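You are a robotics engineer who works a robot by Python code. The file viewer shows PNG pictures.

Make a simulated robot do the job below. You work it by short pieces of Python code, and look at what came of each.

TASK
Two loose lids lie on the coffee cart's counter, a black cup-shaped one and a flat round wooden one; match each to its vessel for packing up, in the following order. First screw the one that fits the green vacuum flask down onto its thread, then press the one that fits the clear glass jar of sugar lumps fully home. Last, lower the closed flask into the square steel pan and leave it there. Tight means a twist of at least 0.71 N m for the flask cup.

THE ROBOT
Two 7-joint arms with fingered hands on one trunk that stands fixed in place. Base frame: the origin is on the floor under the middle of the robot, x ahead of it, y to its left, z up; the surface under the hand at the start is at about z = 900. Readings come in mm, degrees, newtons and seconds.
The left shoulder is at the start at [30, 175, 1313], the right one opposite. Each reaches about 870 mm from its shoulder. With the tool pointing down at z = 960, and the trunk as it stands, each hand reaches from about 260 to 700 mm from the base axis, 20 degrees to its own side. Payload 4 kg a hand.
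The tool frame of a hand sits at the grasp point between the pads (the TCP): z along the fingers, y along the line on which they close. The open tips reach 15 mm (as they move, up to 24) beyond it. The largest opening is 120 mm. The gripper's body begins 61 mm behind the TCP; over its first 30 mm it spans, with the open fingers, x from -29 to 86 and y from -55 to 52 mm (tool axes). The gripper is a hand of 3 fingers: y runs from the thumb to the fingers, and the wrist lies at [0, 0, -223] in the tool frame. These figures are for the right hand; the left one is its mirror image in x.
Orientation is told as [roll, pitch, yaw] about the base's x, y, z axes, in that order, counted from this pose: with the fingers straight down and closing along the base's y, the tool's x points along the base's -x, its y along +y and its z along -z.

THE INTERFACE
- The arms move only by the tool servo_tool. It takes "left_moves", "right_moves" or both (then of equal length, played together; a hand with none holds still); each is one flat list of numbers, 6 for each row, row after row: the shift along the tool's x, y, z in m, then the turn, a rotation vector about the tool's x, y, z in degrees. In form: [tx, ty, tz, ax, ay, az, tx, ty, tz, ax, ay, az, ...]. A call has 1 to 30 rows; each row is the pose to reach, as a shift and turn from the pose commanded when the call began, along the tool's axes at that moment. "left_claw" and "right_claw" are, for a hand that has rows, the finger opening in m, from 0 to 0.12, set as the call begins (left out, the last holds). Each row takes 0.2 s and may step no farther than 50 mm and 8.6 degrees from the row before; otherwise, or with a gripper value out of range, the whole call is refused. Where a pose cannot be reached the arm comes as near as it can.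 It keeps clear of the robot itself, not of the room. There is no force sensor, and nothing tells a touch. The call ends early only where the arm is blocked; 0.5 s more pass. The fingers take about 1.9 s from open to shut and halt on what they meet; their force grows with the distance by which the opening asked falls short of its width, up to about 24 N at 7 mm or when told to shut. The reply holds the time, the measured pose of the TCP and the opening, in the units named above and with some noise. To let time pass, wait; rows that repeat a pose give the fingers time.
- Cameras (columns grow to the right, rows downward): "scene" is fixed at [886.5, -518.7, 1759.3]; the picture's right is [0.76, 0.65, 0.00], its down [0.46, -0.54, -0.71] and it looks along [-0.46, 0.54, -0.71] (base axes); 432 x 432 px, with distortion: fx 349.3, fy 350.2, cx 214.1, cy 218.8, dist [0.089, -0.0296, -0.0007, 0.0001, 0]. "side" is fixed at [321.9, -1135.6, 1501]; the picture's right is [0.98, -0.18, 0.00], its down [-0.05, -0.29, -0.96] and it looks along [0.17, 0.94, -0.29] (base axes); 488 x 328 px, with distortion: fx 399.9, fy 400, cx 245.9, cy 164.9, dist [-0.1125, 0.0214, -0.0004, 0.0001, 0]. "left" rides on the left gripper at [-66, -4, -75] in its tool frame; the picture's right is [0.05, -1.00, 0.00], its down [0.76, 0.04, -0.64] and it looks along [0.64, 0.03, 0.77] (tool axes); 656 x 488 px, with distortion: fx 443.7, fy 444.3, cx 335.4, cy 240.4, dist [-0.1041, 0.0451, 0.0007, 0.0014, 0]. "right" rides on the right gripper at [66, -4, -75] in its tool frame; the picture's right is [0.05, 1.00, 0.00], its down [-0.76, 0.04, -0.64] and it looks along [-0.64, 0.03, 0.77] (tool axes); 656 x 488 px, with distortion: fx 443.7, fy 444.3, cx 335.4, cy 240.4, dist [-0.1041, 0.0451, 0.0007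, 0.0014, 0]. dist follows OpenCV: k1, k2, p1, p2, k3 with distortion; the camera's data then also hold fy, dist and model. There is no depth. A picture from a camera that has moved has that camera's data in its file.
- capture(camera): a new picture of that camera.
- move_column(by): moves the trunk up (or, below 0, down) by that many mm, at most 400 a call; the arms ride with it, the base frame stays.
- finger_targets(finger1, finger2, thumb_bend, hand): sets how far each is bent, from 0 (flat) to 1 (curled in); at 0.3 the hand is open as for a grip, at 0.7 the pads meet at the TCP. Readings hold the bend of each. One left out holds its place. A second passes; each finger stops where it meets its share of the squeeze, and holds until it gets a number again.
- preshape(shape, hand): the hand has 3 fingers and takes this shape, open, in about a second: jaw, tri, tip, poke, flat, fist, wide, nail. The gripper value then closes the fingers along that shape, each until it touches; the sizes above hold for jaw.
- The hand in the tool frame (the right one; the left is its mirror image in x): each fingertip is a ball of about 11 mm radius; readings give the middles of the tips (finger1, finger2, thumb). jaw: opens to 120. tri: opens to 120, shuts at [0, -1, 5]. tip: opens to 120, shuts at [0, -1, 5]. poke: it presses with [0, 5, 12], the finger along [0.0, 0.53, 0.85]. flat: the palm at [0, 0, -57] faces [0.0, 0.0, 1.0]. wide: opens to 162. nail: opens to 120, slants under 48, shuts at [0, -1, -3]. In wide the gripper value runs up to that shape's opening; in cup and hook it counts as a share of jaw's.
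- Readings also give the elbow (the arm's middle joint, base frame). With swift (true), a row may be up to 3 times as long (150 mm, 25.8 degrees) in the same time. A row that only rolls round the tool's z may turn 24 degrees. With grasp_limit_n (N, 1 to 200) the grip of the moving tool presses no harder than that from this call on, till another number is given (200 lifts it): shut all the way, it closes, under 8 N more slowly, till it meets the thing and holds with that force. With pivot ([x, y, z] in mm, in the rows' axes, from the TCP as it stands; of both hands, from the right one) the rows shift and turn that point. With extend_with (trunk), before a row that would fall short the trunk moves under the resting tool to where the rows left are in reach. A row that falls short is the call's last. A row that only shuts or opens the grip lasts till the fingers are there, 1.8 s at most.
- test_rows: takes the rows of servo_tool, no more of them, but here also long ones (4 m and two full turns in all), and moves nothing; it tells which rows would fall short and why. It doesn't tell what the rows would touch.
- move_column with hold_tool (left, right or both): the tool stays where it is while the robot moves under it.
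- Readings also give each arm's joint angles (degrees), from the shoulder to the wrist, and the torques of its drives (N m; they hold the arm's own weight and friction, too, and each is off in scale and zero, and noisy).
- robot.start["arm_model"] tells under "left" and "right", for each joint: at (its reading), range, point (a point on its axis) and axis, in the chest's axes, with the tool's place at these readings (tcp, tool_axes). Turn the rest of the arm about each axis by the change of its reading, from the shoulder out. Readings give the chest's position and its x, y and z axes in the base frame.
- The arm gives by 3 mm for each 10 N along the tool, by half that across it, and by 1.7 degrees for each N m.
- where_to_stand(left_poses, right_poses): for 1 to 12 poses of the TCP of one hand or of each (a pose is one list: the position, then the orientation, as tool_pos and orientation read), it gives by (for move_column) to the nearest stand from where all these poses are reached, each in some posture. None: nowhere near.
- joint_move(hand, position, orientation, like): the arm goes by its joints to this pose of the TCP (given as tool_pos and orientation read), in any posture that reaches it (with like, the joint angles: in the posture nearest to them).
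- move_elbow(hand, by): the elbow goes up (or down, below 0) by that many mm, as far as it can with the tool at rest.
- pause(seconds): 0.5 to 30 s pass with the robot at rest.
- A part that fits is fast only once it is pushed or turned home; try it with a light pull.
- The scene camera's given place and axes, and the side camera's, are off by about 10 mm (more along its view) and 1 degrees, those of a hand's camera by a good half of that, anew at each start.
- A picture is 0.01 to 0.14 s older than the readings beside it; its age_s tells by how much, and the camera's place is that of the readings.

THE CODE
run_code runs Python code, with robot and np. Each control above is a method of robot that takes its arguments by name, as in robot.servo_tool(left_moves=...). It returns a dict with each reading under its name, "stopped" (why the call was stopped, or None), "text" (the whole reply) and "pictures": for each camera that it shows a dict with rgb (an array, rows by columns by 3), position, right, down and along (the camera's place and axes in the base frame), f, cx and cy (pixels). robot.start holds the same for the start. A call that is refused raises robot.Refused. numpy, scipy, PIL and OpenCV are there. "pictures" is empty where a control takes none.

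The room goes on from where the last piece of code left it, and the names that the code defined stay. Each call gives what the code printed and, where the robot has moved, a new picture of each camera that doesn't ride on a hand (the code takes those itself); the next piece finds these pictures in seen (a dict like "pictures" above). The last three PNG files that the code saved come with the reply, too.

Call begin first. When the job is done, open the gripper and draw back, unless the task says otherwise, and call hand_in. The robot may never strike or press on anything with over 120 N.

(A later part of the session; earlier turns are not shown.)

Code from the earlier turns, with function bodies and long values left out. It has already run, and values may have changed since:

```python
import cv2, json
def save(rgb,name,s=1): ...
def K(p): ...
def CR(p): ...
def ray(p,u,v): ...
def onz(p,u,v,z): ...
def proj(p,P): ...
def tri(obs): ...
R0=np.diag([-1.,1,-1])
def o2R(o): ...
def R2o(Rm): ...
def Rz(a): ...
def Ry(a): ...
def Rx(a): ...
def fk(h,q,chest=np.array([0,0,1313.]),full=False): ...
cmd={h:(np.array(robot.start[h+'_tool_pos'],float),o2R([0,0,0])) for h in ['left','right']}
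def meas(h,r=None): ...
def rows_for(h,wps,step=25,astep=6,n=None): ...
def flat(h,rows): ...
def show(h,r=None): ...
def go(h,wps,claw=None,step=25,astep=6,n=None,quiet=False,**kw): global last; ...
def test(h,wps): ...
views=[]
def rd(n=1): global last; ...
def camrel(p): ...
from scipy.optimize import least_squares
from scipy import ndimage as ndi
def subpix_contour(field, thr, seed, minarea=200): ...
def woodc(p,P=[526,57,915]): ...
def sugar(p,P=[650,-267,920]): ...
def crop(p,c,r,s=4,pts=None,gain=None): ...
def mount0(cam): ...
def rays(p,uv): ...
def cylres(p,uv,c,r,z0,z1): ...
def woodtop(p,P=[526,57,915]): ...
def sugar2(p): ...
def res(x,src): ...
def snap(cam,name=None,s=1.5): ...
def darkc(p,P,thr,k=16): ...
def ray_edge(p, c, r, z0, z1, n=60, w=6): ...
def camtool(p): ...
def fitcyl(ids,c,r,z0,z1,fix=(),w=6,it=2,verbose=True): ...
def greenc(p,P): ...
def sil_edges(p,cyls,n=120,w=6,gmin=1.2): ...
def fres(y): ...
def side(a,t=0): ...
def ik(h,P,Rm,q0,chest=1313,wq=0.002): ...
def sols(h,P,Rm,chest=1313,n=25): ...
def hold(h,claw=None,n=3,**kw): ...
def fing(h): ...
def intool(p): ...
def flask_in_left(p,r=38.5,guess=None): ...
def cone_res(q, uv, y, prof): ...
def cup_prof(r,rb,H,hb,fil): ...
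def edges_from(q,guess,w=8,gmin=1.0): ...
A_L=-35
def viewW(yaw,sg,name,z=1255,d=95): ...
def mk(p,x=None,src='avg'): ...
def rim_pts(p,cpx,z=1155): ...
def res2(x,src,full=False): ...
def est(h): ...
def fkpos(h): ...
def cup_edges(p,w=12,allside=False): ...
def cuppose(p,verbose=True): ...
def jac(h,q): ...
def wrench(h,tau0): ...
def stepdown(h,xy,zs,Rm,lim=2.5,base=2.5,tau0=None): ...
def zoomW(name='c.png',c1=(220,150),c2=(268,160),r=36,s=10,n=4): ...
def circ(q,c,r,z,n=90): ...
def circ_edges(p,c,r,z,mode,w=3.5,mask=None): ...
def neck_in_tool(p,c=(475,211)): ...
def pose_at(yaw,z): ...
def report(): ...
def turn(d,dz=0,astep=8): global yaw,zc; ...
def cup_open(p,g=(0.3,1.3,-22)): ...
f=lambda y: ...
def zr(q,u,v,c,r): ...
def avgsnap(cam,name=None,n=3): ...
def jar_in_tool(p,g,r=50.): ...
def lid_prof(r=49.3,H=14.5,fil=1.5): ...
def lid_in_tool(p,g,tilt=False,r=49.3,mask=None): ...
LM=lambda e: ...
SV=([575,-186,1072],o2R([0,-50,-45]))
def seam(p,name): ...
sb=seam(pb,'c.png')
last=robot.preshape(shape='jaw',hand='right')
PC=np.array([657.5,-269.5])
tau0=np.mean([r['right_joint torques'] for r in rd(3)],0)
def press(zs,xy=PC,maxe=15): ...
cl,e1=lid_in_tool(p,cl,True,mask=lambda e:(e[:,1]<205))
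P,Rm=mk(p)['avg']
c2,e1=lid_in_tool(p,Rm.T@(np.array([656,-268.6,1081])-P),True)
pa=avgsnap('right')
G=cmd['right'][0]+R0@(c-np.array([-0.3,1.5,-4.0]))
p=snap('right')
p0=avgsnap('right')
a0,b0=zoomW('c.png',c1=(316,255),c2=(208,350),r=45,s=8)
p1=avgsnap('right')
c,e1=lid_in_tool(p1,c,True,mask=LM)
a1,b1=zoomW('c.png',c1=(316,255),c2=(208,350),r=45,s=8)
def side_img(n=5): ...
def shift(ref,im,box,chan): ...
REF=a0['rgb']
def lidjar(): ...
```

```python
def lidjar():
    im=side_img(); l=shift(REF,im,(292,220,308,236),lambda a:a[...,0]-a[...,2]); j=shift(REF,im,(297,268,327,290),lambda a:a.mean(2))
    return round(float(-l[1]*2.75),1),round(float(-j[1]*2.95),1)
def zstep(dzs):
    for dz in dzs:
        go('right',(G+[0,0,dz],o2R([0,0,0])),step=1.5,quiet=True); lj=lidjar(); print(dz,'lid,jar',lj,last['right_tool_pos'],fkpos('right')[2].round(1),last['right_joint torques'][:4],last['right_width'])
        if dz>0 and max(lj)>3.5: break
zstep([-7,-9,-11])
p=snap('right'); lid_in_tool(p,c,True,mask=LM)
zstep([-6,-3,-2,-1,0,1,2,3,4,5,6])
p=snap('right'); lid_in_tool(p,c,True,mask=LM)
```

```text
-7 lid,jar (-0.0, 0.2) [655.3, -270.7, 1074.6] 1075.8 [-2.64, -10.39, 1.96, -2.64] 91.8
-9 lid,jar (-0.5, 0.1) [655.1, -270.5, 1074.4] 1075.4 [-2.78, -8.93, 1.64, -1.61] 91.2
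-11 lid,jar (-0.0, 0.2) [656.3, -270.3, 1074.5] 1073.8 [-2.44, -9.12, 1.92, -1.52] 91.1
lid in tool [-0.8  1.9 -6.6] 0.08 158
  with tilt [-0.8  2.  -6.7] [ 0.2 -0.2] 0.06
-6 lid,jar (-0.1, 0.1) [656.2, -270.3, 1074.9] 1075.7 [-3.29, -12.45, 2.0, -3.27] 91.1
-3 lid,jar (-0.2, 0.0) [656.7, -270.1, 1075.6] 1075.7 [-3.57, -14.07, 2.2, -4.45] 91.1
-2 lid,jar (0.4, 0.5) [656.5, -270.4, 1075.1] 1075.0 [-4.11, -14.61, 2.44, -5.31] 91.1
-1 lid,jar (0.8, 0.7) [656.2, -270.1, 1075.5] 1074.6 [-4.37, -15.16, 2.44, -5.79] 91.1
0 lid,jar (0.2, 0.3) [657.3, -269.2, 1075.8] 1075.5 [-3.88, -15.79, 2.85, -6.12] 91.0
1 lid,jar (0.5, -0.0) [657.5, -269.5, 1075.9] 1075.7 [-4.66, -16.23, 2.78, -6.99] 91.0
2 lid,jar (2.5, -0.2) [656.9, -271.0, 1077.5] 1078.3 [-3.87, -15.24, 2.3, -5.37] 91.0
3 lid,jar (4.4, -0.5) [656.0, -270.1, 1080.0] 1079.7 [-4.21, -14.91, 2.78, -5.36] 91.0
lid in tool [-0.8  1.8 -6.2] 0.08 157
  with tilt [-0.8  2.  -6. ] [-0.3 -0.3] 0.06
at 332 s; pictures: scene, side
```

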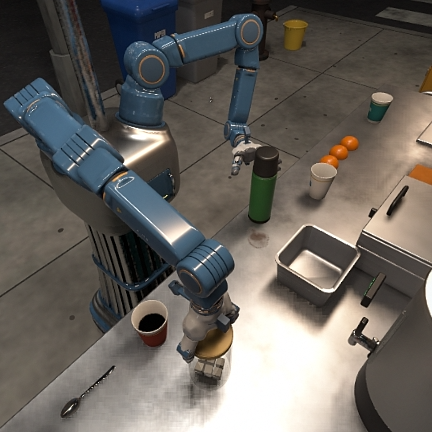

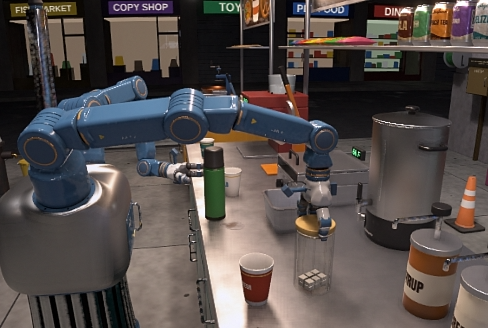

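```python
print('no press'); zstep([1,0,-1,-1.7]); zstep([-1,-0.3,0.4,1.1,1.8,2.5])
print('press'); zstep([0,-4,-8,-12]); zstep([-3,-1,-0.3,0.4,1.1,1.8,2.5,3.2])
p=snap('right'); lid_in_tool(p,c,True,mask=LM)
```

```text
no press
1 lid,jar (1.5, -0.1) [654.8, -271.2, 1077.9] 1076.8 [-4.38, -15.39, 2.67, -5.33] 91.0
0 lid,jar (0.5, -0.1) [655.2, -270.7, 1076.9] 1076.1 [-3.84, -15.27, 2.87, -5.54] 91.0
-1 lid,jar (0.3, -0.5) [655.0, -270.9, 1074.6] 1075.7 [-4.51, -15.22, 2.5, -5.21] 91.0
-1.7 lid,jar (-0.3, -0.2) [654.6, -271.4, 1074.4] 1075.5 [-3.4, -14.97, 2.46, -4.9] 91.0
-1 lid,jar (-0.5, -0.1) [656.0, -270.3, 1076.2] 1074.6 [-3.65, -14.72, 2.72, -5.25] 91.0
-0.3 lid,jar (-0.2, -0.5) [656.4, -270.6, 1076.5] 1074.8 [-4.24, -14.72, 2.44, -5.84] 91.0
0.4 lid,jar (0.7, -0.1) [656.7, -270.3, 1076.8] 1076.0 [-4.14, -14.73, 2.81, -5.99] 91.0
1.1 lid,jar (0.9, -0.5) [656.7, -270.2, 1076.8] 1076.0 [-3.99, -15.16, 2.66, -5.69] 91.0
1.8 lid,jar (2.2, -0.5) [656.5, -270.0, 1078.8] 1077.2 [-4.28, -14.72, 2.81, -6.0] 91.0
2.5 lid,jar (3.3, -0.3) [657.2, -270.6, 1079.6] 1079.6 [-3.95, -15.09, 2.49, -5.96] 91.0
press
0 lid,jar (1.0, -0.5) [655.6, -271.2, 1076.7] 1076.8 [-3.99, -15.18, 2.58, -5.88] 91.0
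-4 lid,jar (-0.3, -0.1) [656.0, -269.8, 1075.3] 1074.8 [-3.09, -13.3, 2.57, -3.47] 91.3
-8 lid,jar (-1.0, -0.3) [656.1, -269.7, 1074.9] 1074.6 [-3.13, -10.23, 1.93, -1.6] 91.2
-12 lid,jar (-0.6, -0.6) [654.7, -271.5, 1075.2] 1074.7 [-2.39, -8.14, 1.84, 0.14] 90.8
-3 lid,jar (0.1, 0.2) [656.5, -270.2, 1073.7] 1075.1 [-4.12, -13.79, 2.82, -5.18] 90.8
-1 lid,jar (0.8, -0.1) [656.7, -270.2, 1075.3] 1076.4 [-4.21, -15.09, 2.63, -5.6] 90.8
-0.3 lid,jar (1.7, 0.1) [657.8, -269.5, 1075.9] 1077.6 [-3.9, -14.78, 2.96, -5.64] 90.8
0.4 lid,jar (1.8, 0.3) [657.6, -269.8, 1076.1] 1077.3 [-3.81, -15.33, 2.7, -5.44] 90.8
1.1 lid,jar (2.5, 0.2) [655.9, -270.7, 1077.2] 1078.2 [-4.16, -15.46, 2.47, -5.28] 90.8
1.8 lid,jar (3.0, 0.1) [656.5, -270.3, 1078.5] 1079.0 [-3.95, -15.45, 2.84, -5.34] 90.8
2.5 lid,jar (3.4, 0.3) [657.0, -270.8, 1078.7] 1079.3 [-4.07, -14.79, 2.98, -5.89] 90.8
3.2 lid,jar (5.2, 0.1) [658.4, -270.4, 1080.7] 1081.1 [-4.24, -14.91, 2.96, -5.73] 90.8
lid in tool [-1.1  2.1 -6.2] 0.09 158
  with tilt [-1.1  2.2 -6.3] [ 0.1 -0.3] 0.06
at 346 s; pictures: scene, side
```

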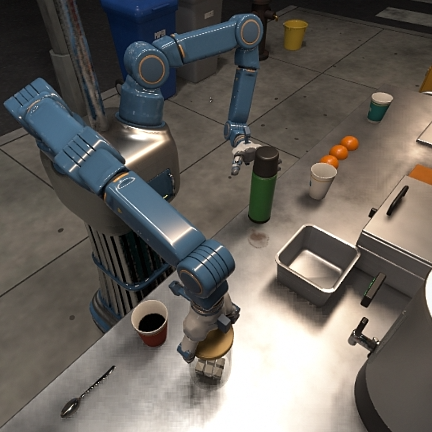

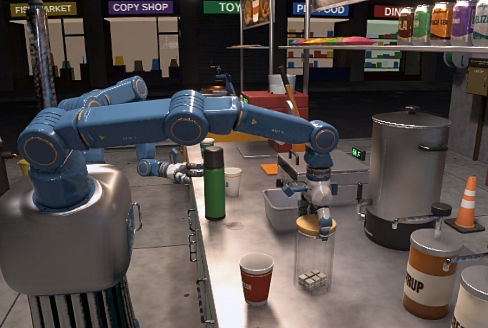

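```python
go('right',(G+[0,0,-1.5],o2R([0,0,0])),step=1.5,quiet=True)
hold('right',108,n=5,quiet=True)
p=snap('right'); c,e1=lid_in_tool(p,[-0.8,2,-6]); G=cmd['right'][0]+R0@(c-np.array([-0.4,1.7,-1.2])); print(G)
go('right',(G,o2R([0,0,0])),step=3)
p=snap('right'); c,e1=lid_in_tool(p,[-0.4,1.7,-1.2])
hold('right',0,n=8,grasp_limit_n=5,quiet=True);hold('right',0,n=4,grasp_limit_n=200)
p=snap('right'); c,e1=lid_in_tool(p,c,True,mask=LM)
REF=side_img(8)
def zstep(dzs,stop=3.5):
    for dz in dzs:
        go('right',(G+[0,0,dz],o2R([0,0,0])),step=1.5,quiet=True); rs=[last]+rd(1); lj=lidjar(); T=np.mean([r['right_joint torques'] for r in rs],0)
        print(dz,'lid,jar',lj,last['right_tool_pos'],fkpos('right')[2].round(1),np.round(T[[0,1,3]],1),last['right_width'])
        if dz>0 and max(lj)>stop: break
print('pull after the last press'); zstep([0,1,2,3,4,5,6])
go('right',(G+[0,0,9],o2R([0,0,0])),step=1.5,quiet=True)
print('again'); zstep([3,0,-2,-5,-8,-11]); zstep([-7,-4,-2,-1,0,1,2,3,4,5,6])
p=snap('right'); c,e1=lid_in_tool(p,c,True,mask=LM)
```

```text
lid in tool [-1.2  2.3 -6.9] 0.1 236
[ 657.9 -269.  1078.8]
right t 349.4 pos [ 659.4 -269.5 1081.4] ori [-0.2, 0.1, -0.2] w 107.4 err [ 1.5 -0.5  2.6] rot [-0.2, 0.1, -0.2] q [10.1, 71.9, 7.5, 32.5, -28.3, 74.7, -90.5] tau [-4.34, -14.72, 2.68, -5.39, 0.07, 0.07, -0.14] stop None
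lid in tool [ 0.1  1.1 -0.2] 0.12 212
right t 352.4 pos [ 659. -270. 1081.] ori [-0.1, 0.1, -0.3] w 91.9 err [ 1.1 -1.   2.2] rot [-0.1, 0.1, -0.3] q [10.2, 71.8, 7.5, 32.7, -28.3, 74.6, -90.4] tau [-4.1, -15.12, 2.47, -5.59, -0.01, 0.06, -0.23] stop None
lid in tool [ 0.   1.2 -0.6] 0.05 127
  with tilt [ 0.   1.1 -0.6] [0.  0.1] 0.05
pull after the last press
0 lid,jar (0.1, 0.0) [659.0, -270.0, 1081.0] 1080.9 [ -4.2 -15.4  -5.7] 91.9
1 lid,jar (-0.5, -0.6) [657.6, -269.7, 1080.2] 1081.0 [ -4.1 -16.5  -6.3] 91.9
2 lid,jar (2.7, -0.5) [656.9, -269.3, 1083.4] 1084.0 [ -4.2 -15.   -5.3] 91.9
3 lid,jar (2.4, -0.5) [658.7, -269.6, 1083.2] 1084.6 [ -4.  -15.1  -5.4] 91.9
4 lid,jar (4.0, -0.6) [657.4, -270.6, 1085.3] 1084.9 [ -4.  -15.3  -5.7] 91.9
again
3 lid,jar (2.9, -0.6) [658.2, -270.7, 1084.3] 1084.4 [ -4.  -15.1  -5.7] 91.9
0 lid,jar (0.0, -0.9) [657.6, -269.7, 1080.7] 1080.3 [ -4.2 -14.8  -5.1] 91.8
-2 lid,jar (-0.5, -0.5) [657.7, -269.8, 1080.4] 1080.1 [ -3.6 -13.3  -4.2] 91.5
-5 lid,jar (-0.0, -0.4) [657.6, -269.5, 1080.2] 1081.4 [ -3.1 -11.4  -2.8] 91.0
-8 lid,jar (-0.4, -1.0) [656.1, -270.2, 1080.2] 1080.3 [-1.8 -9.9 -1.5] 91.4
-11 lid,jar (-0.5, -0.5) [655.8, -269.7, 1079.7] 1078.9 [-1.7 -8.8 -0.2] 90.8
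-7 lid,jar (-0.5, -1.1) [655.9, -269.8, 1079.9] 1079.1 [ -2.4 -10.4  -2. ] 90.8
-4 lid,jar (-0.3, -0.4) [655.7, -270.1, 1080.3] 1081.1 [ -2.9 -12.6  -3.4] 90.8
-2 lid,jar (0.1, -0.9) [656.3, -270.9, 1081.3] 1081.1 [ -3.4 -14.2  -4.4] 90.8
-1 lid,jar (-0.1, -0.5) [656.5, -270.9, 1081.4] 1081.4 [ -4.1 -14.2  -5. ] 90.9
0 lid,jar (0.1, -0.4) [656.0, -270.8, 1081.6] 1080.8 [ -4.2 -15.   -5.5] 90.9
1 lid,jar (0.2, -0.3) [656.5, -269.4, 1081.2] 1080.2 [ -4.7 -14.9  -5.6] 90.9
2 lid,jar (0.3, -0.3) [658.1, -270.3, 1079.8] 1080.7 [ -4.5 -15.9  -6.4] 91.0
3 lid,jar (3.0, -0.9) [656.6, -271.5, 1083.6] 1082.2 [ -4.3 -14.9  -5.6] 91.0
4 lid,jar (4.4, -0.5) [657.7, -268.3, 1084.6] 1084.4 [ -4.3 -14.9  -5.6] 91.0
lid in tool [-0.1  0.7 -0.9] 0.06 130
  with tilt [-0.2  0.8 -1.2] [ 0.3 -0.1] 0.05
at 375 s; pictures: scene, side
```

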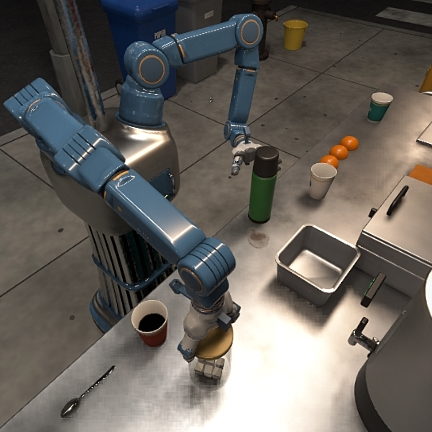

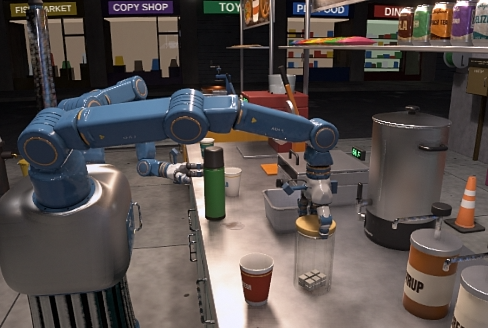

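```python
go('right',(G+[0,0,-3],o2R([0,0,0])),step=1.5,quiet=True)
go('right',(G+[0,0,-1],o2R([0,0,0])),step=1.5,quiet=True)
hold('right',115,n=5,quiet=True)
def goto_press():
    global PC,tau0
    go('right',([656,-269,1115],o2R([0,0,0])),step=8,quiet=True)
    p=snap('right'); c2,e1=lid_in_tool(p,[-1,1.3,35]); L=cmd['right'][0]+R0@c2; print('lid cmd frame',L,'meas',mk(p)['avg'][0]+R0@c2)
    hold('right',0,n=10,quiet=True); fing('right')
    PC=L[:2]+[-0.5,-2.2]
    go('right',([PC[0],PC[1],1102],o2R([0,0,0])),step=5,quiet=True)
    tau0=np.mean([r['right_joint torques'] for r in rd(3)],0)
goto_press()
for zs in ([1097,1093,1088],[1082,1076],[1072,1069],[1066,1064]):
    press(zs,xy=PC,maxe=30); print('   side',lidjar(),'chest',last['chest position'],np.round(np.array(last['right_joint torques'])-tau0,1)[:4])
rd(2)
go('right',([PC[0],PC[1],1100],o2R([0,0,0])),step=3,quiet=True)
go('right',([PC[0]-1,PC[1],1115],o2R([0,0,0])),step=8)
print(lidjar())
```

```text
lid in tool [-2.3  1.8 35.1] 0.09 191
lid cmd frame [ 658.3 -267.2 1079.9] meas [ 657.2 -268.5 1082.2]
right w 0.0 bend [0.76, 0.76, 0.7] tips [[17.5, 0.1, 3.8], [-18.4, -0.9, 2.1], [0.0, -1.7, 0.1]]
1097 P [ 657.  -270.2 1098.2] fkz 1099.6 give -0.3 F 0.1 rot [-0.1  0.1 -0.1] tips [[17.3, 4.0, 4.8], [-15.8, 5.1, 5.7], [0.2, -7.1, 2.6]]
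1093 P [ 658.5 -270.3 1096.3] fkz 1098.7 give 2.3 F 3.6 rot [-0.2  0.  -0.2] tips [[17.3, 4.0, 4.8], [-16.4, 5.4, 4.8], [0.2, -7.1, 2.6]]
1088 P [ 658.6 -270.  1096. ] fkz 1097.0 give 6.3 F 7.8 rot [-0.2 -0.4 -0.1] tips [[17.3, 4.0, 4.8], [-15.9, 3.1, 4.5], [0.2, -7.1, 2.6]]
   side (-0.8, -0.8) chest [-0.8, 0.4, 1308.2] [ 1.9  3.9 -0.9  3.5]
1082 P [ 658.5 -269.8 1095.9] fkz 1095.1 give 11.3 F 15.4 rot [-0.1 -0.6 -0.2] tips [[17.3, 4.0, 4.8], [-15.9, 3.1, 4.5], [0.2, -7.1, 2.6]]
1076 P [ 658.5 -268.7 1096.7] fkz 1095.4 give 17.8 F 22.2 rot [-0.2 -0.9 -0.2] tips [[17.3, 4.0, 4.8], [-15.9, 3.1, 4.5], [0.2, -7.1, 2.6]]
   side (-0.8, -0.3) chest [-2.9, 1.0, 1308.0] [ 4.6 11.8 -2.4  9.3]
1072 P [ 658.5 -268.7 1096.6] fkz 1094.8 give 21.5 F 27.2 rot [-0.2 -1.  -0.2] tips [[17.3, 4.0, 4.8], [-15.9, 3.1, 4.5], [0.2, -7.1, 2.6]]
1069 P [ 658.4 -268.8 1096.5] fkz 1093.8 give 24.0 F 30.3 rot [-0.2 -0.9 -0.1] tips [[16.3, 3.0, 5.2], [-15.9, 3.1, 4.5], [0.2, -7.1, 2.6]]
   side (-1.2, -0.4) chest [-3.4, 1.9, 1307.1] [ 5.6 16.4 -3.3 12.7]
1066 P [ 658.4 -268.8 1096.5] fkz 1093.5 give 26.8 F 36.2 rot [-0.1 -1.1 -0.3] tips [[16.3, 3.0, 5.2], [-15.9, 3.1, 4.5], [0.2, -7.1, 2.6]]
1064 P [ 658.4 -268.8 1096.5] fkz 1092.9 give 28.5 F 38.2 rot [-0.2 -1.2 -0.3] tips [[16.3, 3.0, 5.2], [-15.9, 3.1, 4.5], [0.2, -7.1, 2.6]]
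   side (-1.3, -0.4) chest [-4.4, 1.9, 1307.3] [ 7.2 21.1 -3.7 15.2]
right t 403.0 pos [ 654.5 -269.1 1117.7] ori [-0.2, 0.0, -0.1] w 0.0 err [-2.3  0.3  2.7] rot [-0.2, 0.0, -0.1] q [9.0, 67.8, 7.2, 34.5, -27.5, 77.0, -90.2] tau [-3.93, -14.49, 2.7, -5.87, 0.09, 0.14, -0.21] stop None
(0.2, -0.7)
at 406 s; pictures: scene, side
```

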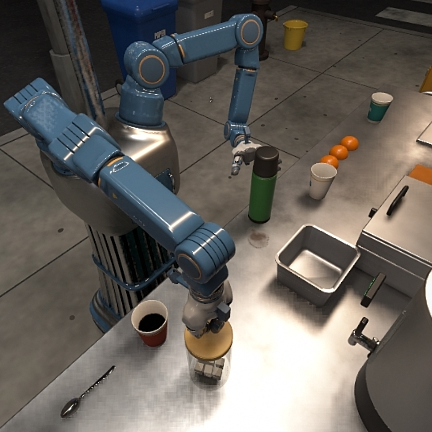

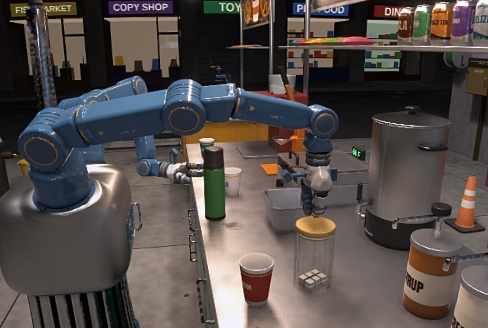

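```python
hold('right',118,n=8,quiet=True)
go('right',([657,-269,1098],o2R([0,0,0])),step=8,quiet=True)
p=snap('right'); c,e1=lid_in_tool(p,[-0.5,1.5,18]); G=cmd['right'][0]+R0@(c-np.array([-0.2,1.3,-1.2])); print(G)
go('right',(G,o2R([0,0,0])),step=5,quiet=True)
p=snap('right'); c,e1=lid_in_tool(p,[-0.4,1.7,-1.2])
hold('right',104,n=4,quiet=True);hold('right',0,n=8,grasp_limit_n=5,quiet=True);hold('right',0,n=4,grasp_limit_n=12)
p=snap('right'); c,e1=lid_in_tool(p,c,True,mask=LM)
REF=side_img(8)
zstep([0,0.6,1.2,1.8,2.4,3.0,3.6,4.2,5,6],stop=3)
p=snap('right'); c,e1=lid_in_tool(p,c,True,mask=LM)
```

```text
lid in tool [-1.4 -1.2 19. ] 0.11 199
[ 658.2 -271.5 1077.8]
lid in tool [ 0.1  3.1 -1.1] 0.11 216
right t 418.0 pos [ 657.9 -272.2 1080. ] ori [-0.2, 0.1, -0.1] w 93.3 err [-0.3 -0.7  2.2] rot [-0.2, 0.1, -0.1] q [10.2, 72.0, 6.8, 32.2, -27.6, 74.7, -90.9] tau [-4.01, -14.98, 2.63, -5.49, 0.1, -0.12, -0.23] stop None
lid in tool [ 0.5  2.5 -1.4] 0.06 124
  with tilt [ 0.5  2.4 -1.3] [-0.2  0.2] 0.05
0 lid,jar (0.0, 0.0) [657.9, -272.2, 1080.0] 1080.1 [ -4.2 -15.   -5.6] 93.3
0.6 lid,jar (0.0, 0.4) [656.9, -271.9, 1080.8] 1080.2 [ -4.9 -15.3  -5.4] 93.3
1.2 lid,jar (-0.5, 0.3) [656.8, -272.2, 1080.8] 1080.4 [ -4.  -15.4  -5.8] 93.3
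1.8 lid,jar (-0.7, 0.2) [657.9, -272.6, 1080.5] 1079.5 [ -4.4 -16.1  -6.7] 93.3
2.4 lid,jar (1.6, 0.2) [657.3, -271.5, 1082.8] 1081.3 [ -4.  -15.   -5.6] 93.3
3.0 lid,jar (2.4, 0.2) [656.9, -272.7, 1083.3] 1083.1 [ -4.  -15.   -5.5] 93.3
3.6 lid,jar (2.3, 0.1) [656.9, -272.7, 1083.2] 1083.1 [ -4.2 -15.2  -5.5] 93.3
4.2 lid,jar (3.8, 0.1) [658.6, -272.0, 1084.6] 1083.9 [ -4.2 -15.1  -5.5] 93.3
lid in tool [ 0.4  2.5 -1.3] 0.06 126
  with tilt [ 0.4  2.4 -1.4] [0.1 0.2] 0.05
at 425 s; pictures: scene, side
```

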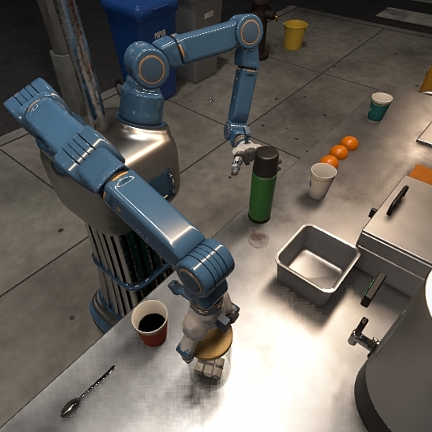

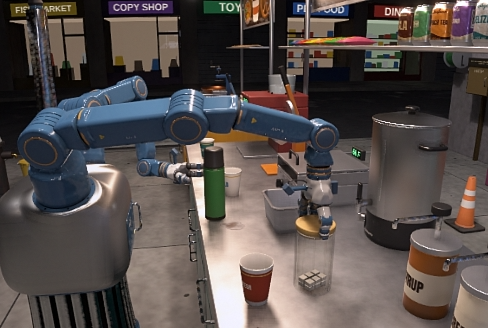

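```python
for rep in range(2):
    go('right',(G+[0,0,8],o2R([0,0,0])),step=1.5,quiet=True)
    go('right',(G+[0,0,3],o2R([0,0,0])),step=2.5,quiet=True); rd(6)
    print('free'); zstep([3,3.6,4.2,4.8,5.4,6.0,6.6],stop=99)
```

```text
free
3 lid,jar (2.0, 0.1) [658.3, -272.0, 1082.4] 1082.6 [ -4.1 -15.   -5.5] 93.3
3.6 lid,jar (2.0, 0.1) [658.3, -272.0, 1082.5] 1082.6 [ -4.2 -15.2  -5.6] 93.3
4.2 lid,jar (3.3, 0.1) [657.8, -272.5, 1083.3] 1083.7 [ -4.  -14.9  -5.7] 93.3
4.8 lid,jar (4.6, -0.3) [657.3, -273.2, 1086.0] 1084.8 [ -4.1 -15.1  -5.5] 93.3
5.4 lid,jar (5.0, -0.1) [658.0, -274.0, 1084.5] 1085.0 [ -4.1 -15.1  -5.8] 93.3
6.0 lid,jar (6.1, 0.2) [657.4, -272.0, 1087.3] 1086.7 [ -4.2 -15.   -5.9] 93.3
6.6 lid,jar (6.0, 0.2) [657.4, -271.9, 1087.2] 1086.7 [ -4.1 -15.   -5.8] 93.3
free
3 lid,jar (2.0, -0.3) [656.2, -273.8, 1083.0] 1082.7 [ -3.9 -14.9  -5.5] 93.3
3.6 lid,jar (2.6, -0.3) [656.5, -273.4, 1083.8] 1083.0 [ -4.1 -14.9  -5.6] 93.3
4.2 lid,jar (2.6, -0.3) [656.5, -273.5, 1083.8] 1083.0 [ -4.1 -15.1  -5.6] 93.3
4.8 lid,jar (2.5, -0.3) [656.5, -273.5, 1083.8] 1083.0 [ -4.2 -15.   -5.6] 93.3
5.4 lid,jar (4.0, -0.3) [657.4, -272.5, 1084.6] 1084.8 [ -4.2 -15.   -5.6] 93.3
6.0 lid,jar (5.1, 0.2) [657.3, -272.6, 1085.4] 1085.9 [ -4.1 -14.8  -5.5] 93.3
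6.6 lid,jar (6.4, -0.1) [657.6, -274.2, 1087.9] 1087.6 [ -4.1 -14.9  -5.6] 93.3
at 447 s; pictures: scene, side
```

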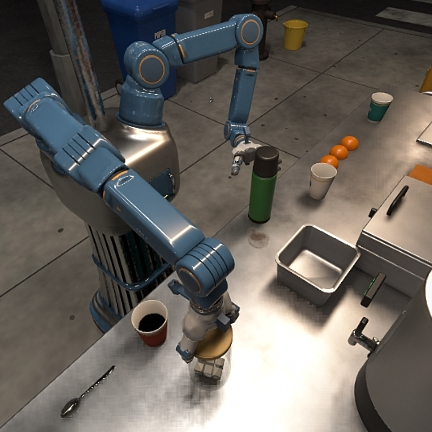

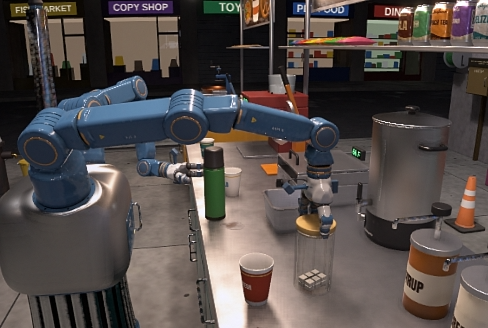

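```python
G=G+[0,0.6,0]
zstep([2,-1,-4,-7,-3],stop=99)
hold('right',115,n=6,quiet=True)
goto_press()
for zs in ([1097,1093,1088],[1082,1076,1071]):
    press(zs,xy=PC,maxe=24); print('   side',lidjar())
rd(2)
go('right',([PC[0],PC[1],1100],o2R([0,0,0])),step=3,quiet=True)
go('right',([PC[0]-2,PC[1],1130],o2R([0,0,0])),step=8,quiet=True)
hold('right',120,n=6,quiet=True)
p=snap('right'); P,Rm=mk(p)['avg']; c2,e1=lid_in_tool(p,Rm.T@(np.array([657,-268.6,1081])-P),True); print('lid top meas',P+Rm@c2)
go('right',[([580,-190,1140],o2R([0,-10,-45])),([570,-181,1120],o2R([0,-50,-45])),([590,-201,1068],o2R([0,-50,-45]))],step=15)
pa=avgsnap('right'); save(np.rot90(pa['rgb'],2),'r.png',1.8)
```

```text
2 lid,jar (1.9, -0.2) [657.4, -270.4, 1082.2] 1081.7 [ -4.2 -15.2  -5.7] 93.3
-1 lid,jar (0.3, -0.4) [657.6, -270.7, 1079.4] 1078.6 [ -3.4 -14.   -4.6] 93.3
-4 lid,jar (0.7, -0.2) [659.0, -272.3, 1079.1] 1079.6 [ -2.4 -11.9  -3.4] 93.0
-7 lid,jar (0.3, 0.1) [657.1, -272.3, 1077.5] 1078.3 [ -2.2 -12.1  -3.6] 93.0
-3 lid,jar (-0.2, -0.1) [657.2, -272.8, 1077.8] 1078.5 [ -3.2 -14.   -5. ] 93.0
lid in tool [-2.2  1.  34.7] 0.08 191
lid cmd frame [ 658.2 -268.  1080.3] meas [ 657.2 -269.2 1080.8]
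right w 0.1 bend [0.73, 0.73, 0.7] tips [[16.1, 4.8, 6.1], [-16.8, 4.6, 4.8], [-0.6, -8.9, 3.1]]
1097 P [ 657.4 -270.7 1099.6] fkz 1099.5 give 0.3 F 0.0 rot [-0.2  0.2 -0.1] tips [[16.1, 4.8, 6.1], [-16.8, 4.6, 4.8], [-0.6, -8.9, 3.1]]
1093 P [ 657.2 -270.8 1096.6] fkz 1097.2 give 1.7 F 2.1 rot [-0.2  0.2 -0.1] tips [[16.1, 4.8, 6.1], [-16.8, 4.6, 4.8], [-0.6, -8.9, 3.1]]
1088 P [ 657.  -270.5 1096.2] fkz 1096.3 give 6.0 F 8.0 rot [-0.  -0.1 -0.1] tips [[14.9, 4.5, 4.5], [-16.4, 3.1, 4.8], [-0.6, -8.9, 3.1]]
   side (-0.7, -0.2)
1082 P [ 656.1 -268.8 1097.2] fkz 1096.4 give 12.6 F 14.7 rot [-0.  -0.3 -0.2] tips [[16.6, 4.0, 4.3], [-16.4, 3.1, 4.8], [-0.6, -8.9, 3.1]]
1076 P [ 656.1 -268.7 1097. ] fkz 1095.0 give 17.8 F 22.3 rot [-0.1 -0.6 -0.2] tips [[16.6, 4.0, 4.3], [-16.4, 3.1, 4.8], [-0.6, -8.9, 3.1]]
1071 P [ 656.  -268.9 1097. ] fkz 1093.9 give 22.3 F 28.2 rot [-0.  -0.8 -0.2] tips [[16.6, 4.0, 4.3], [-16.4, 3.1, 4.8], [-0.6, -8.9, 3.1]]
   side (-0.9, -0.3)
lid in tool [-2.8  2.1 50.2] 0.07 185
  with tilt [-2.6  2.1 50.4] [-0.6  0.2] 0.04
lid top meas [ 657.5 -269.6 1081.4]
right t 488.5 pos [ 587.5 -200.3 1069.7] ori [-0.4, -49.9, -44.6] w 119.5 err [-2.5  0.7  1.7] rot [-0.11, 0.25, 0.09] q [-47.1, 77.2, -55.3, 102.4, -76.8, 12.1, 56.4] tau [-3.15, -11.64, -4.68, -2.53, -0.08, 0.64, -0.2] stop None
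at 488 s; pictures: scene, side, r.png
```

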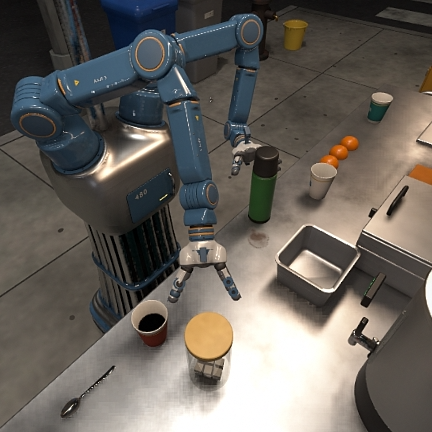

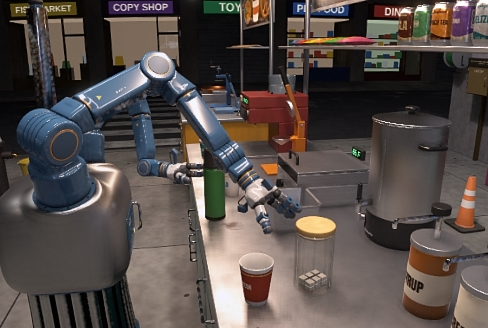

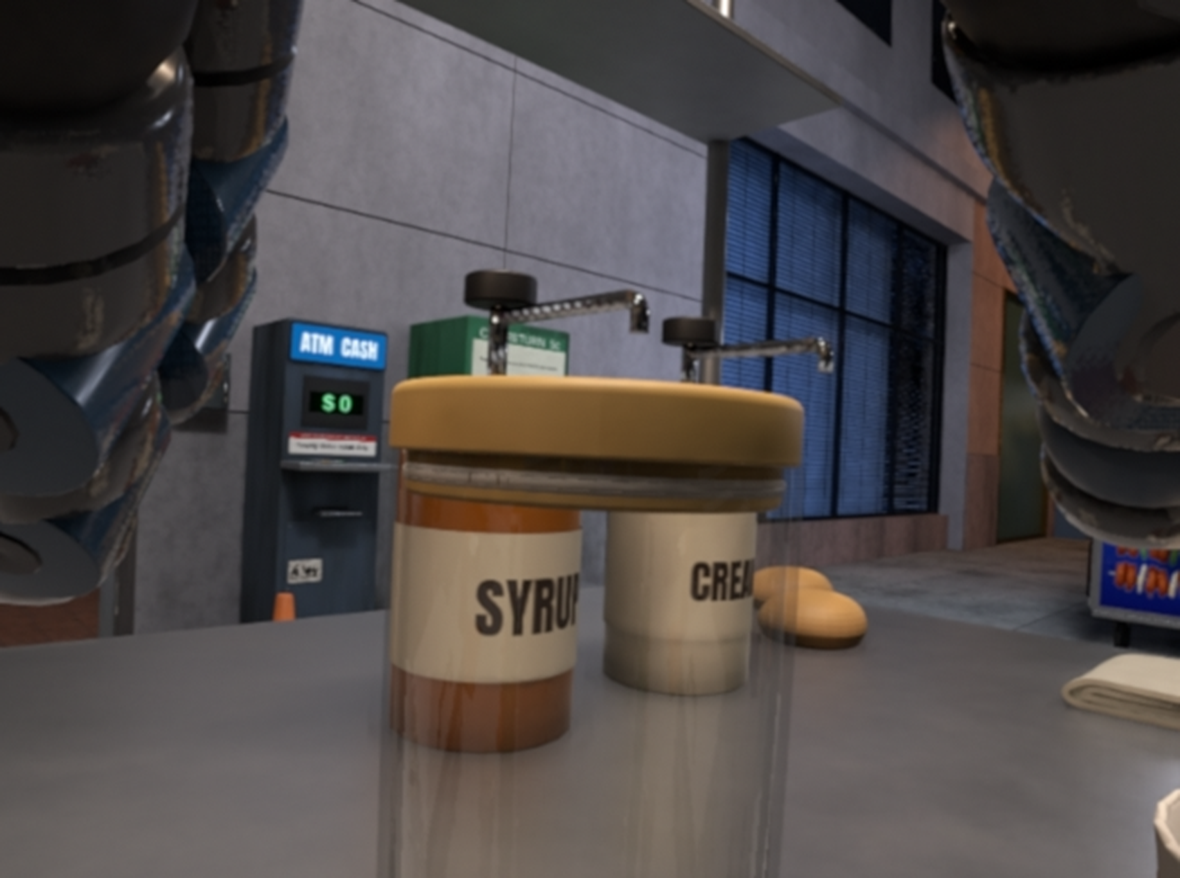

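```python
im=np.rot90(pa['rgb'],2).astype(float)
hp=np.clip(128+(im-ndi.gaussian_filter(im,(5,5,0)))*5,0,255)
def z(a,x0,x1,y0=225,y1=305,s=9): return cv2.resize(np.ascontiguousarray(a[y0:y1,x0:x1]).astype(np.uint8),None,fx=s,fy=s,interpolation=cv2.INTER_CUBIC)
g=np.clip((im/255.)**0.6*340-40,0,255)
save(np.vstack([np.hstack([z(g,205,280),z(g,385,460)]),np.hstack([z(hp,205,280),z(hp,385,460)])]),'c.png')
```

```text
at 488 s; pictures: c.png
```

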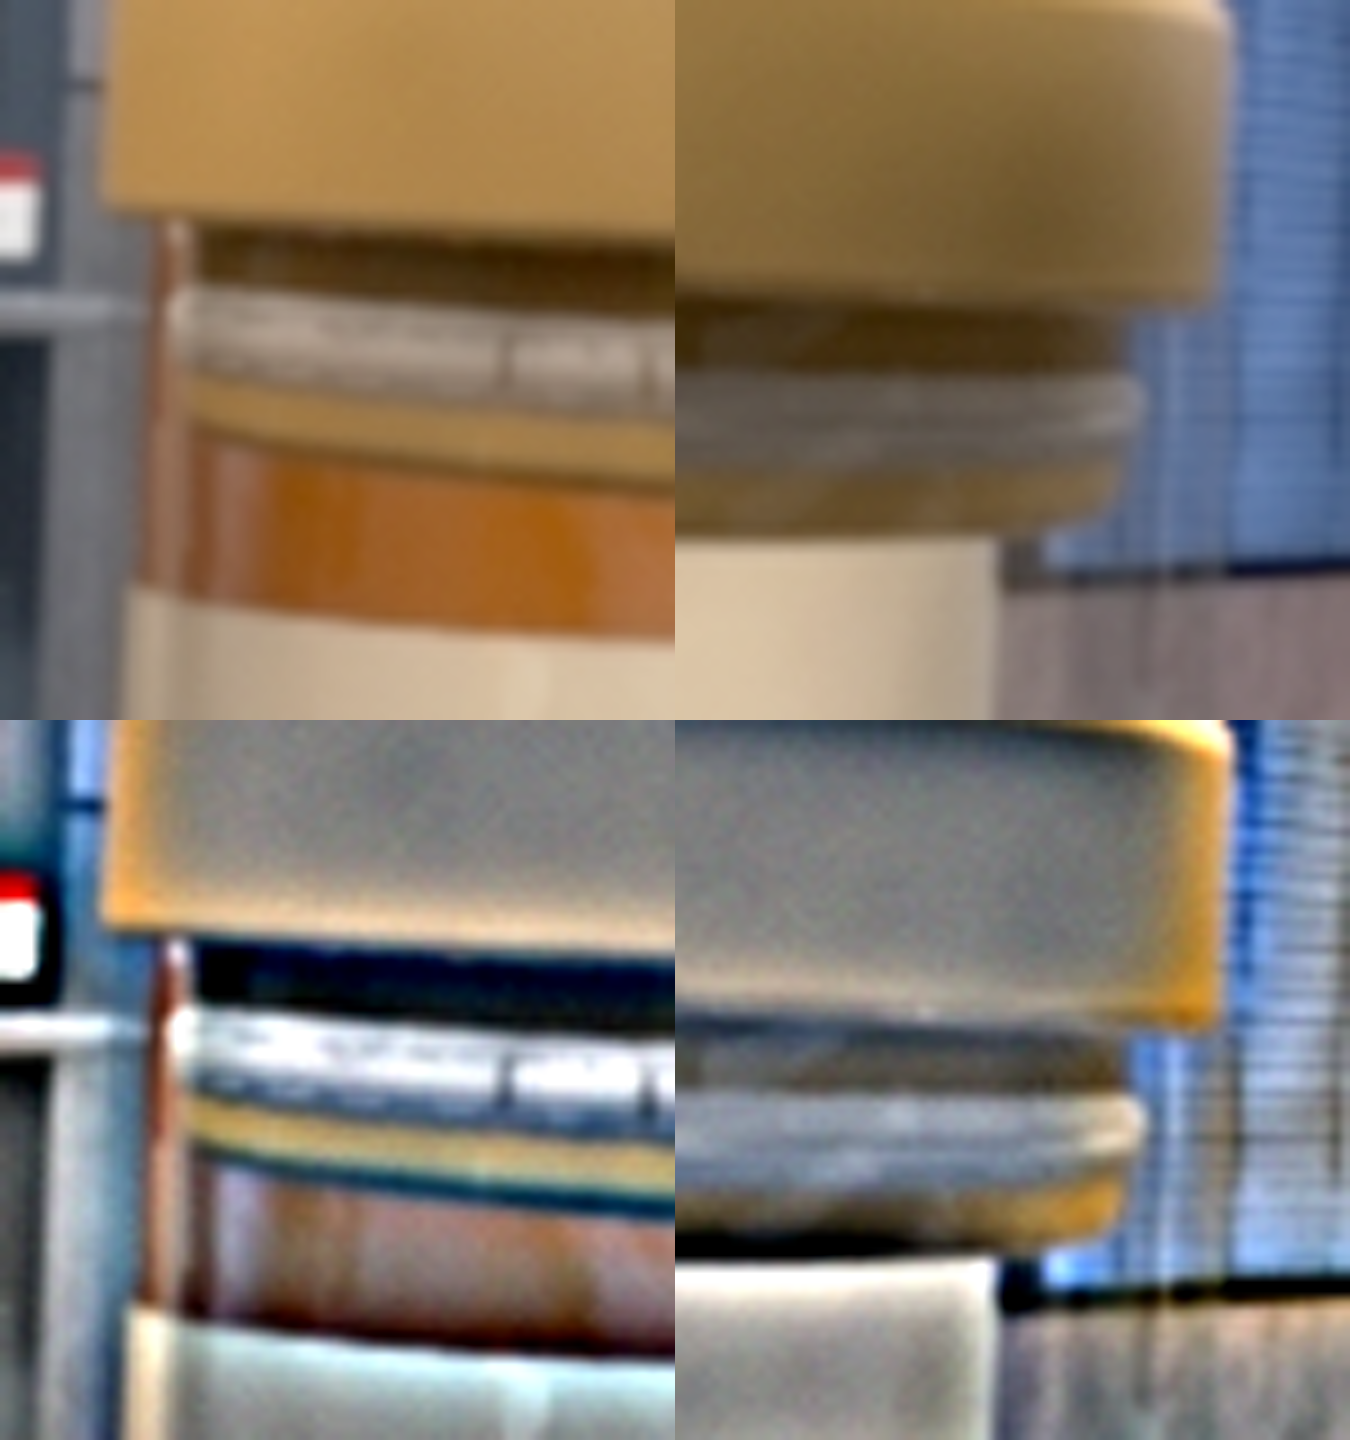

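```python
go('right',[([560,-170,1110],o2R([0,-50,-45])),([560,-170,1170],o2R([0,-10,-30])),([570,-60,1180],o2R([0,0,45]))],step=18)
pp1=snap('right','r1.png')
go('right',[([570,40,1230],o2R([0,0,10]))],step=18)
pp2=snap('right','r2.png')
go('right',[([450,-130,1250],o2R([0,0,30]))],step=22)
```

```text
right t 493.9 pos [ 570.   -60.5 1181.7] ori [-0.1, 0.1, 44.9] w 119.4 err [ 0.  -0.5  1.7] rot [-0.14, 0.0, -0.1] q [-5.0, 51.4, 16.8, 72.3, -35.1, 68.2, -102.0] tau [-3.15, -12.93, 4.12, -4.63, -0.01, -0.05, -0.16] stop None
right t 495.9 pos [ 569.5   39.5 1233.8] ori [0.1, 0.1, 10.1] w 119.4 err [-0.5 -0.5  3.8] rot [0.08, 0.12, 0.1] q [-19.8, 57.6, 11.4, 55.9, -28.0, 78.3, -64.7] tau [-3.49, -13.72, 3.74, -5.31, 0.07, -0.05, -0.25] stop None
right t 498.4 pos [ 451.1 -130.9 1251.6] ori [0.3, 0.0, 29.8] w 119.4 err [ 1.1 -0.9  1.6] rot [0.26, 0.15, -0.2] q [-1.1, 23.6, 15.0, 103.3, -28.4, 62.6, -89.4] tau [-2.41, -8.99, 4.0, -5.34, 0.04, 0.1, -0.14] stop None
at 498 s; pictures: scene, side, r1.png, r2.png
```

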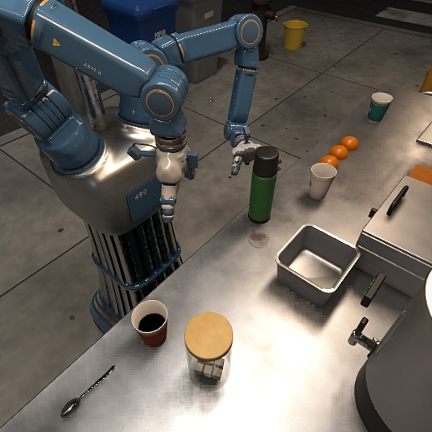

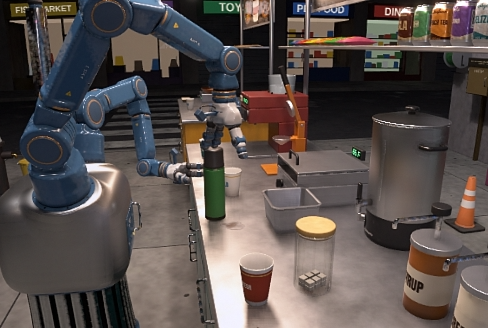

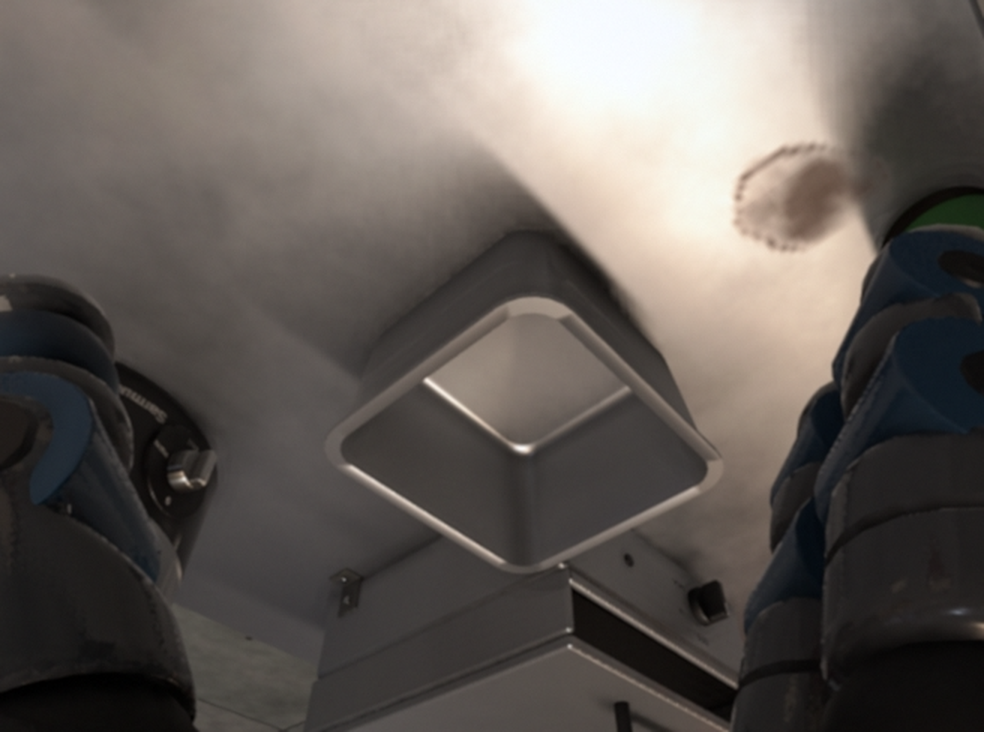

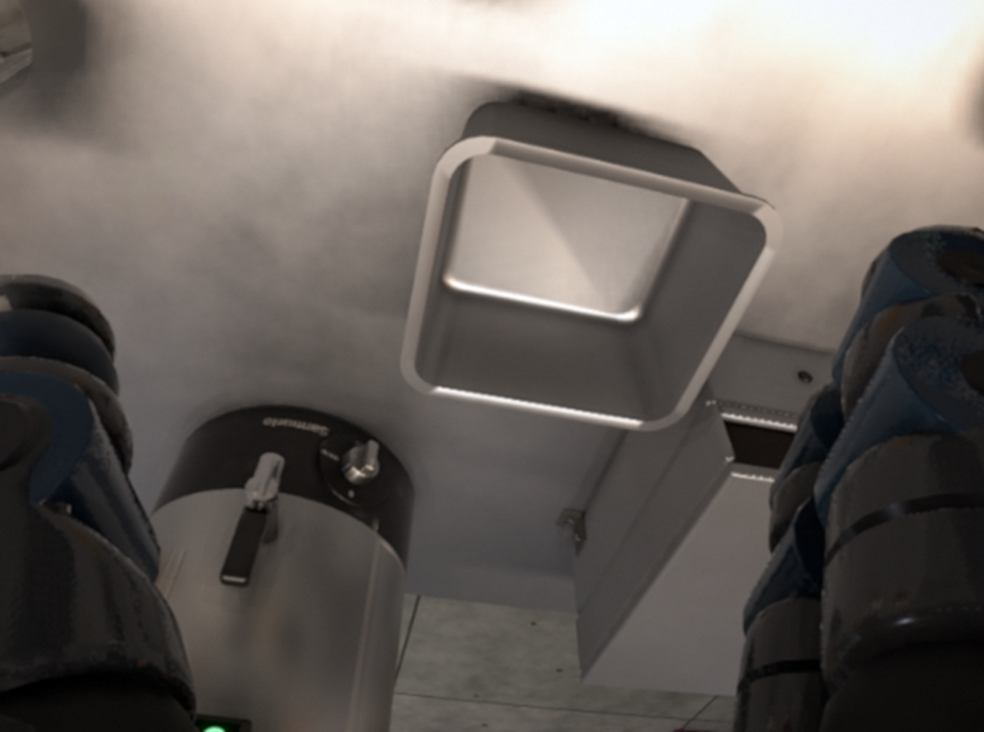

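```python
fing('right')
q1,q2,q3=mk(pp1),mk(pp2),mk(views[1])
C=[]
for a,b in [((530,303),(455,150)),((716,465),(768,210)),((522,570),(668,423)),((333,446),(412,380))]:
    P,e=tri([(q1,a[0]/1.5,a[1]/1.5),(q2,b[0]/1.5,b[1]/1.5)]); print(P,e); C.append(P)
PANC=np.mean(C,0); print('centre',PANC)
print('floor corner',tri([(q1,522/1.5,449/1.5),(q2,633/1.5,318/1.5)]))
print('grill corner',tri([(q1,568/1.5,645/1.5),(q2,733/1.5,476/1.5)]))
p=snap('left'); x=np.array([458,222,38.3,902,1090.])
for w in [14,4]:
    e=sil_edges(mk(p),[x],n=400,w=w); e=e[e[:,1]>50]
    s=least_squares(lambda y:cylres(mk(p),e,y[:2],38.3,902,1090),x[:2],loss='soft_l1',f_scale=0.3); x[:2]=s.x; print(x,len(e),np.median(abs(s.fun)))
P,Rm=mk(p)['avg']; print('in tool',Rm.T@(np.r_[x[:2],P[2]]-P)); FL=x[:2].copy()
show('left')
```

```text
right w 119.4 bend [0.3, 0.3, 0.31] tips [[15.1, 67.1, 6.4], [-14.0, 67.2, 7.5], [-0.1, -72.1, 3.5]]
[ 635.4   33.7 1002.5] [0.4, 0.4]
[ 630.  198. 1000.] [0.5, 0.5]
[791.4 208.4 998.1] [0.2, 0.2]
[ 786.9   35.5 1001.7] [1.3, 1.3]
centre [ 710.9  118.9 1000.6]
floor corner (array([776.3, 192.7, 904. ]), [0.6, 0.6])
grill corner (array([ 776.2,  235. , 1050.2]), [0.9, 0.9])
[ 452.2  226.8   38.3  902.  1090. ] 253 0.37828729249349635
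[ 451.5  227.2   38.3  902.  1090. ] 251 0.2873992081129302
in tool [-0.   2.1 63.8]
left t 498.4 pos [ 398.4  262.7 1056.5] ori [-80.6, -89.9, 45.6] w 119.4 err [-1.2 -1.6  1.5] rot [-0.07, 0.07, -0.0] q [64.6, 59.1, 7.9, 120.4, 85.9, 71.9, -105.3] tau [-2.66, -20.22, 5.31, 2.0, -0.49, 0.92, 0.0] stop None
at 498 s; pictures: none, as the robot has not moved
```

```python
RL=side(A_L,6); dh=np.array([np.cos(np.radians(A_L)),np.sin(np.radians(A_L)),0])
GL=np.r_[FL,1061]+dh*2.5+np.array([0.6,0.6,0])
TP=np.array([703,122.]); A2=-20; RL2=side(A2,6); dh2=np.array([np.cos(np.radians(A2)),np.sin(np.radians(A2)),0])
GP=np.r_[TP,1063]+dh2*4
test('left',[(GL,RL),(GL+[0,0,130],RL),(GP+[0,0,128],RL2),(GP,RL2),(GP-dh2*100+[0,0,40],RL2)])
go('left',[(GL-dh*55,RL),(GL,RL)],step=10)
p=snap('left','l1.png',1)
hold('left',88,n=4,quiet=True)
hold('left',0,n=8,grasp_limit_n=6); fing('left')
hold('left',0,n=5,grasp_limit_n=200); fing('left')
p=snap('left','l2.png',1)
zoomW('c.png',c1=(210,180),c2=(262,182),r=50,s=7)
```

```text
every row is in reach
left fingertips at the last pose, as now bent (base frame): [[643.0, 218.0, 1119.0], [640.0, 219.0, 1089.0], [590.0, 85.0, 1104.0]]
left t 500.3 pos [ 452.   224.3 1063.4] ori [0.6, -84.1, -35.5] w 119.4 err [-2.1 -2.1  2.4] rot [-0.01, -0.12, 0.1] q [56.5, 57.0, 12.3, 122.3, 98.7, 62.7, -107.5] tau [-3.17, -20.17, 6.12, 1.54, -0.48, 0.87, -0.03] stop None
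left t 505.4 pos [ 451.8  224.7 1063.4] ori [0.7, -84.1, -35.6] w 68.7 err [-2.3 -1.7  2.4] rot [0.0, -0.12, 0.1] q [56.6, 57.0, 12.3, 122.3, 98.7, 62.7, -107.5] tau [-3.26, -19.76, 5.96, 1.51, -0.72, 0.85, 0.01] stop None
left w 68.7 bend [0.46, 0.46, 0.48] tips [[-15.0, 45.8, 4.3], [15.1, 46.8, 4.9], [0.4, -45.2, 3.3]]
left t 506.5 pos [ 451.7  224.5 1063.4] ori [0.5, -84.0, -35.4] w 66.4 err [-2.4 -1.9  2.4] rot [0.04, -0.03, 0.1] q [56.6, 57.0, 12.3, 122.4, 98.7, 62.7, -107.5] tau [-3.24, -20.06, 5.92, 1.08, -0.6, 0.91, 0.02] stop None
left w 66.4 bend [0.47, 0.47, 0.49] tips [[-14.8, 44.6, 4.7], [14.2, 44.8, 4.8], [-0.6, -42.8, 2.8]]
at 507 s; pictures: scene, side, l1.png, l2.png, c.png
```

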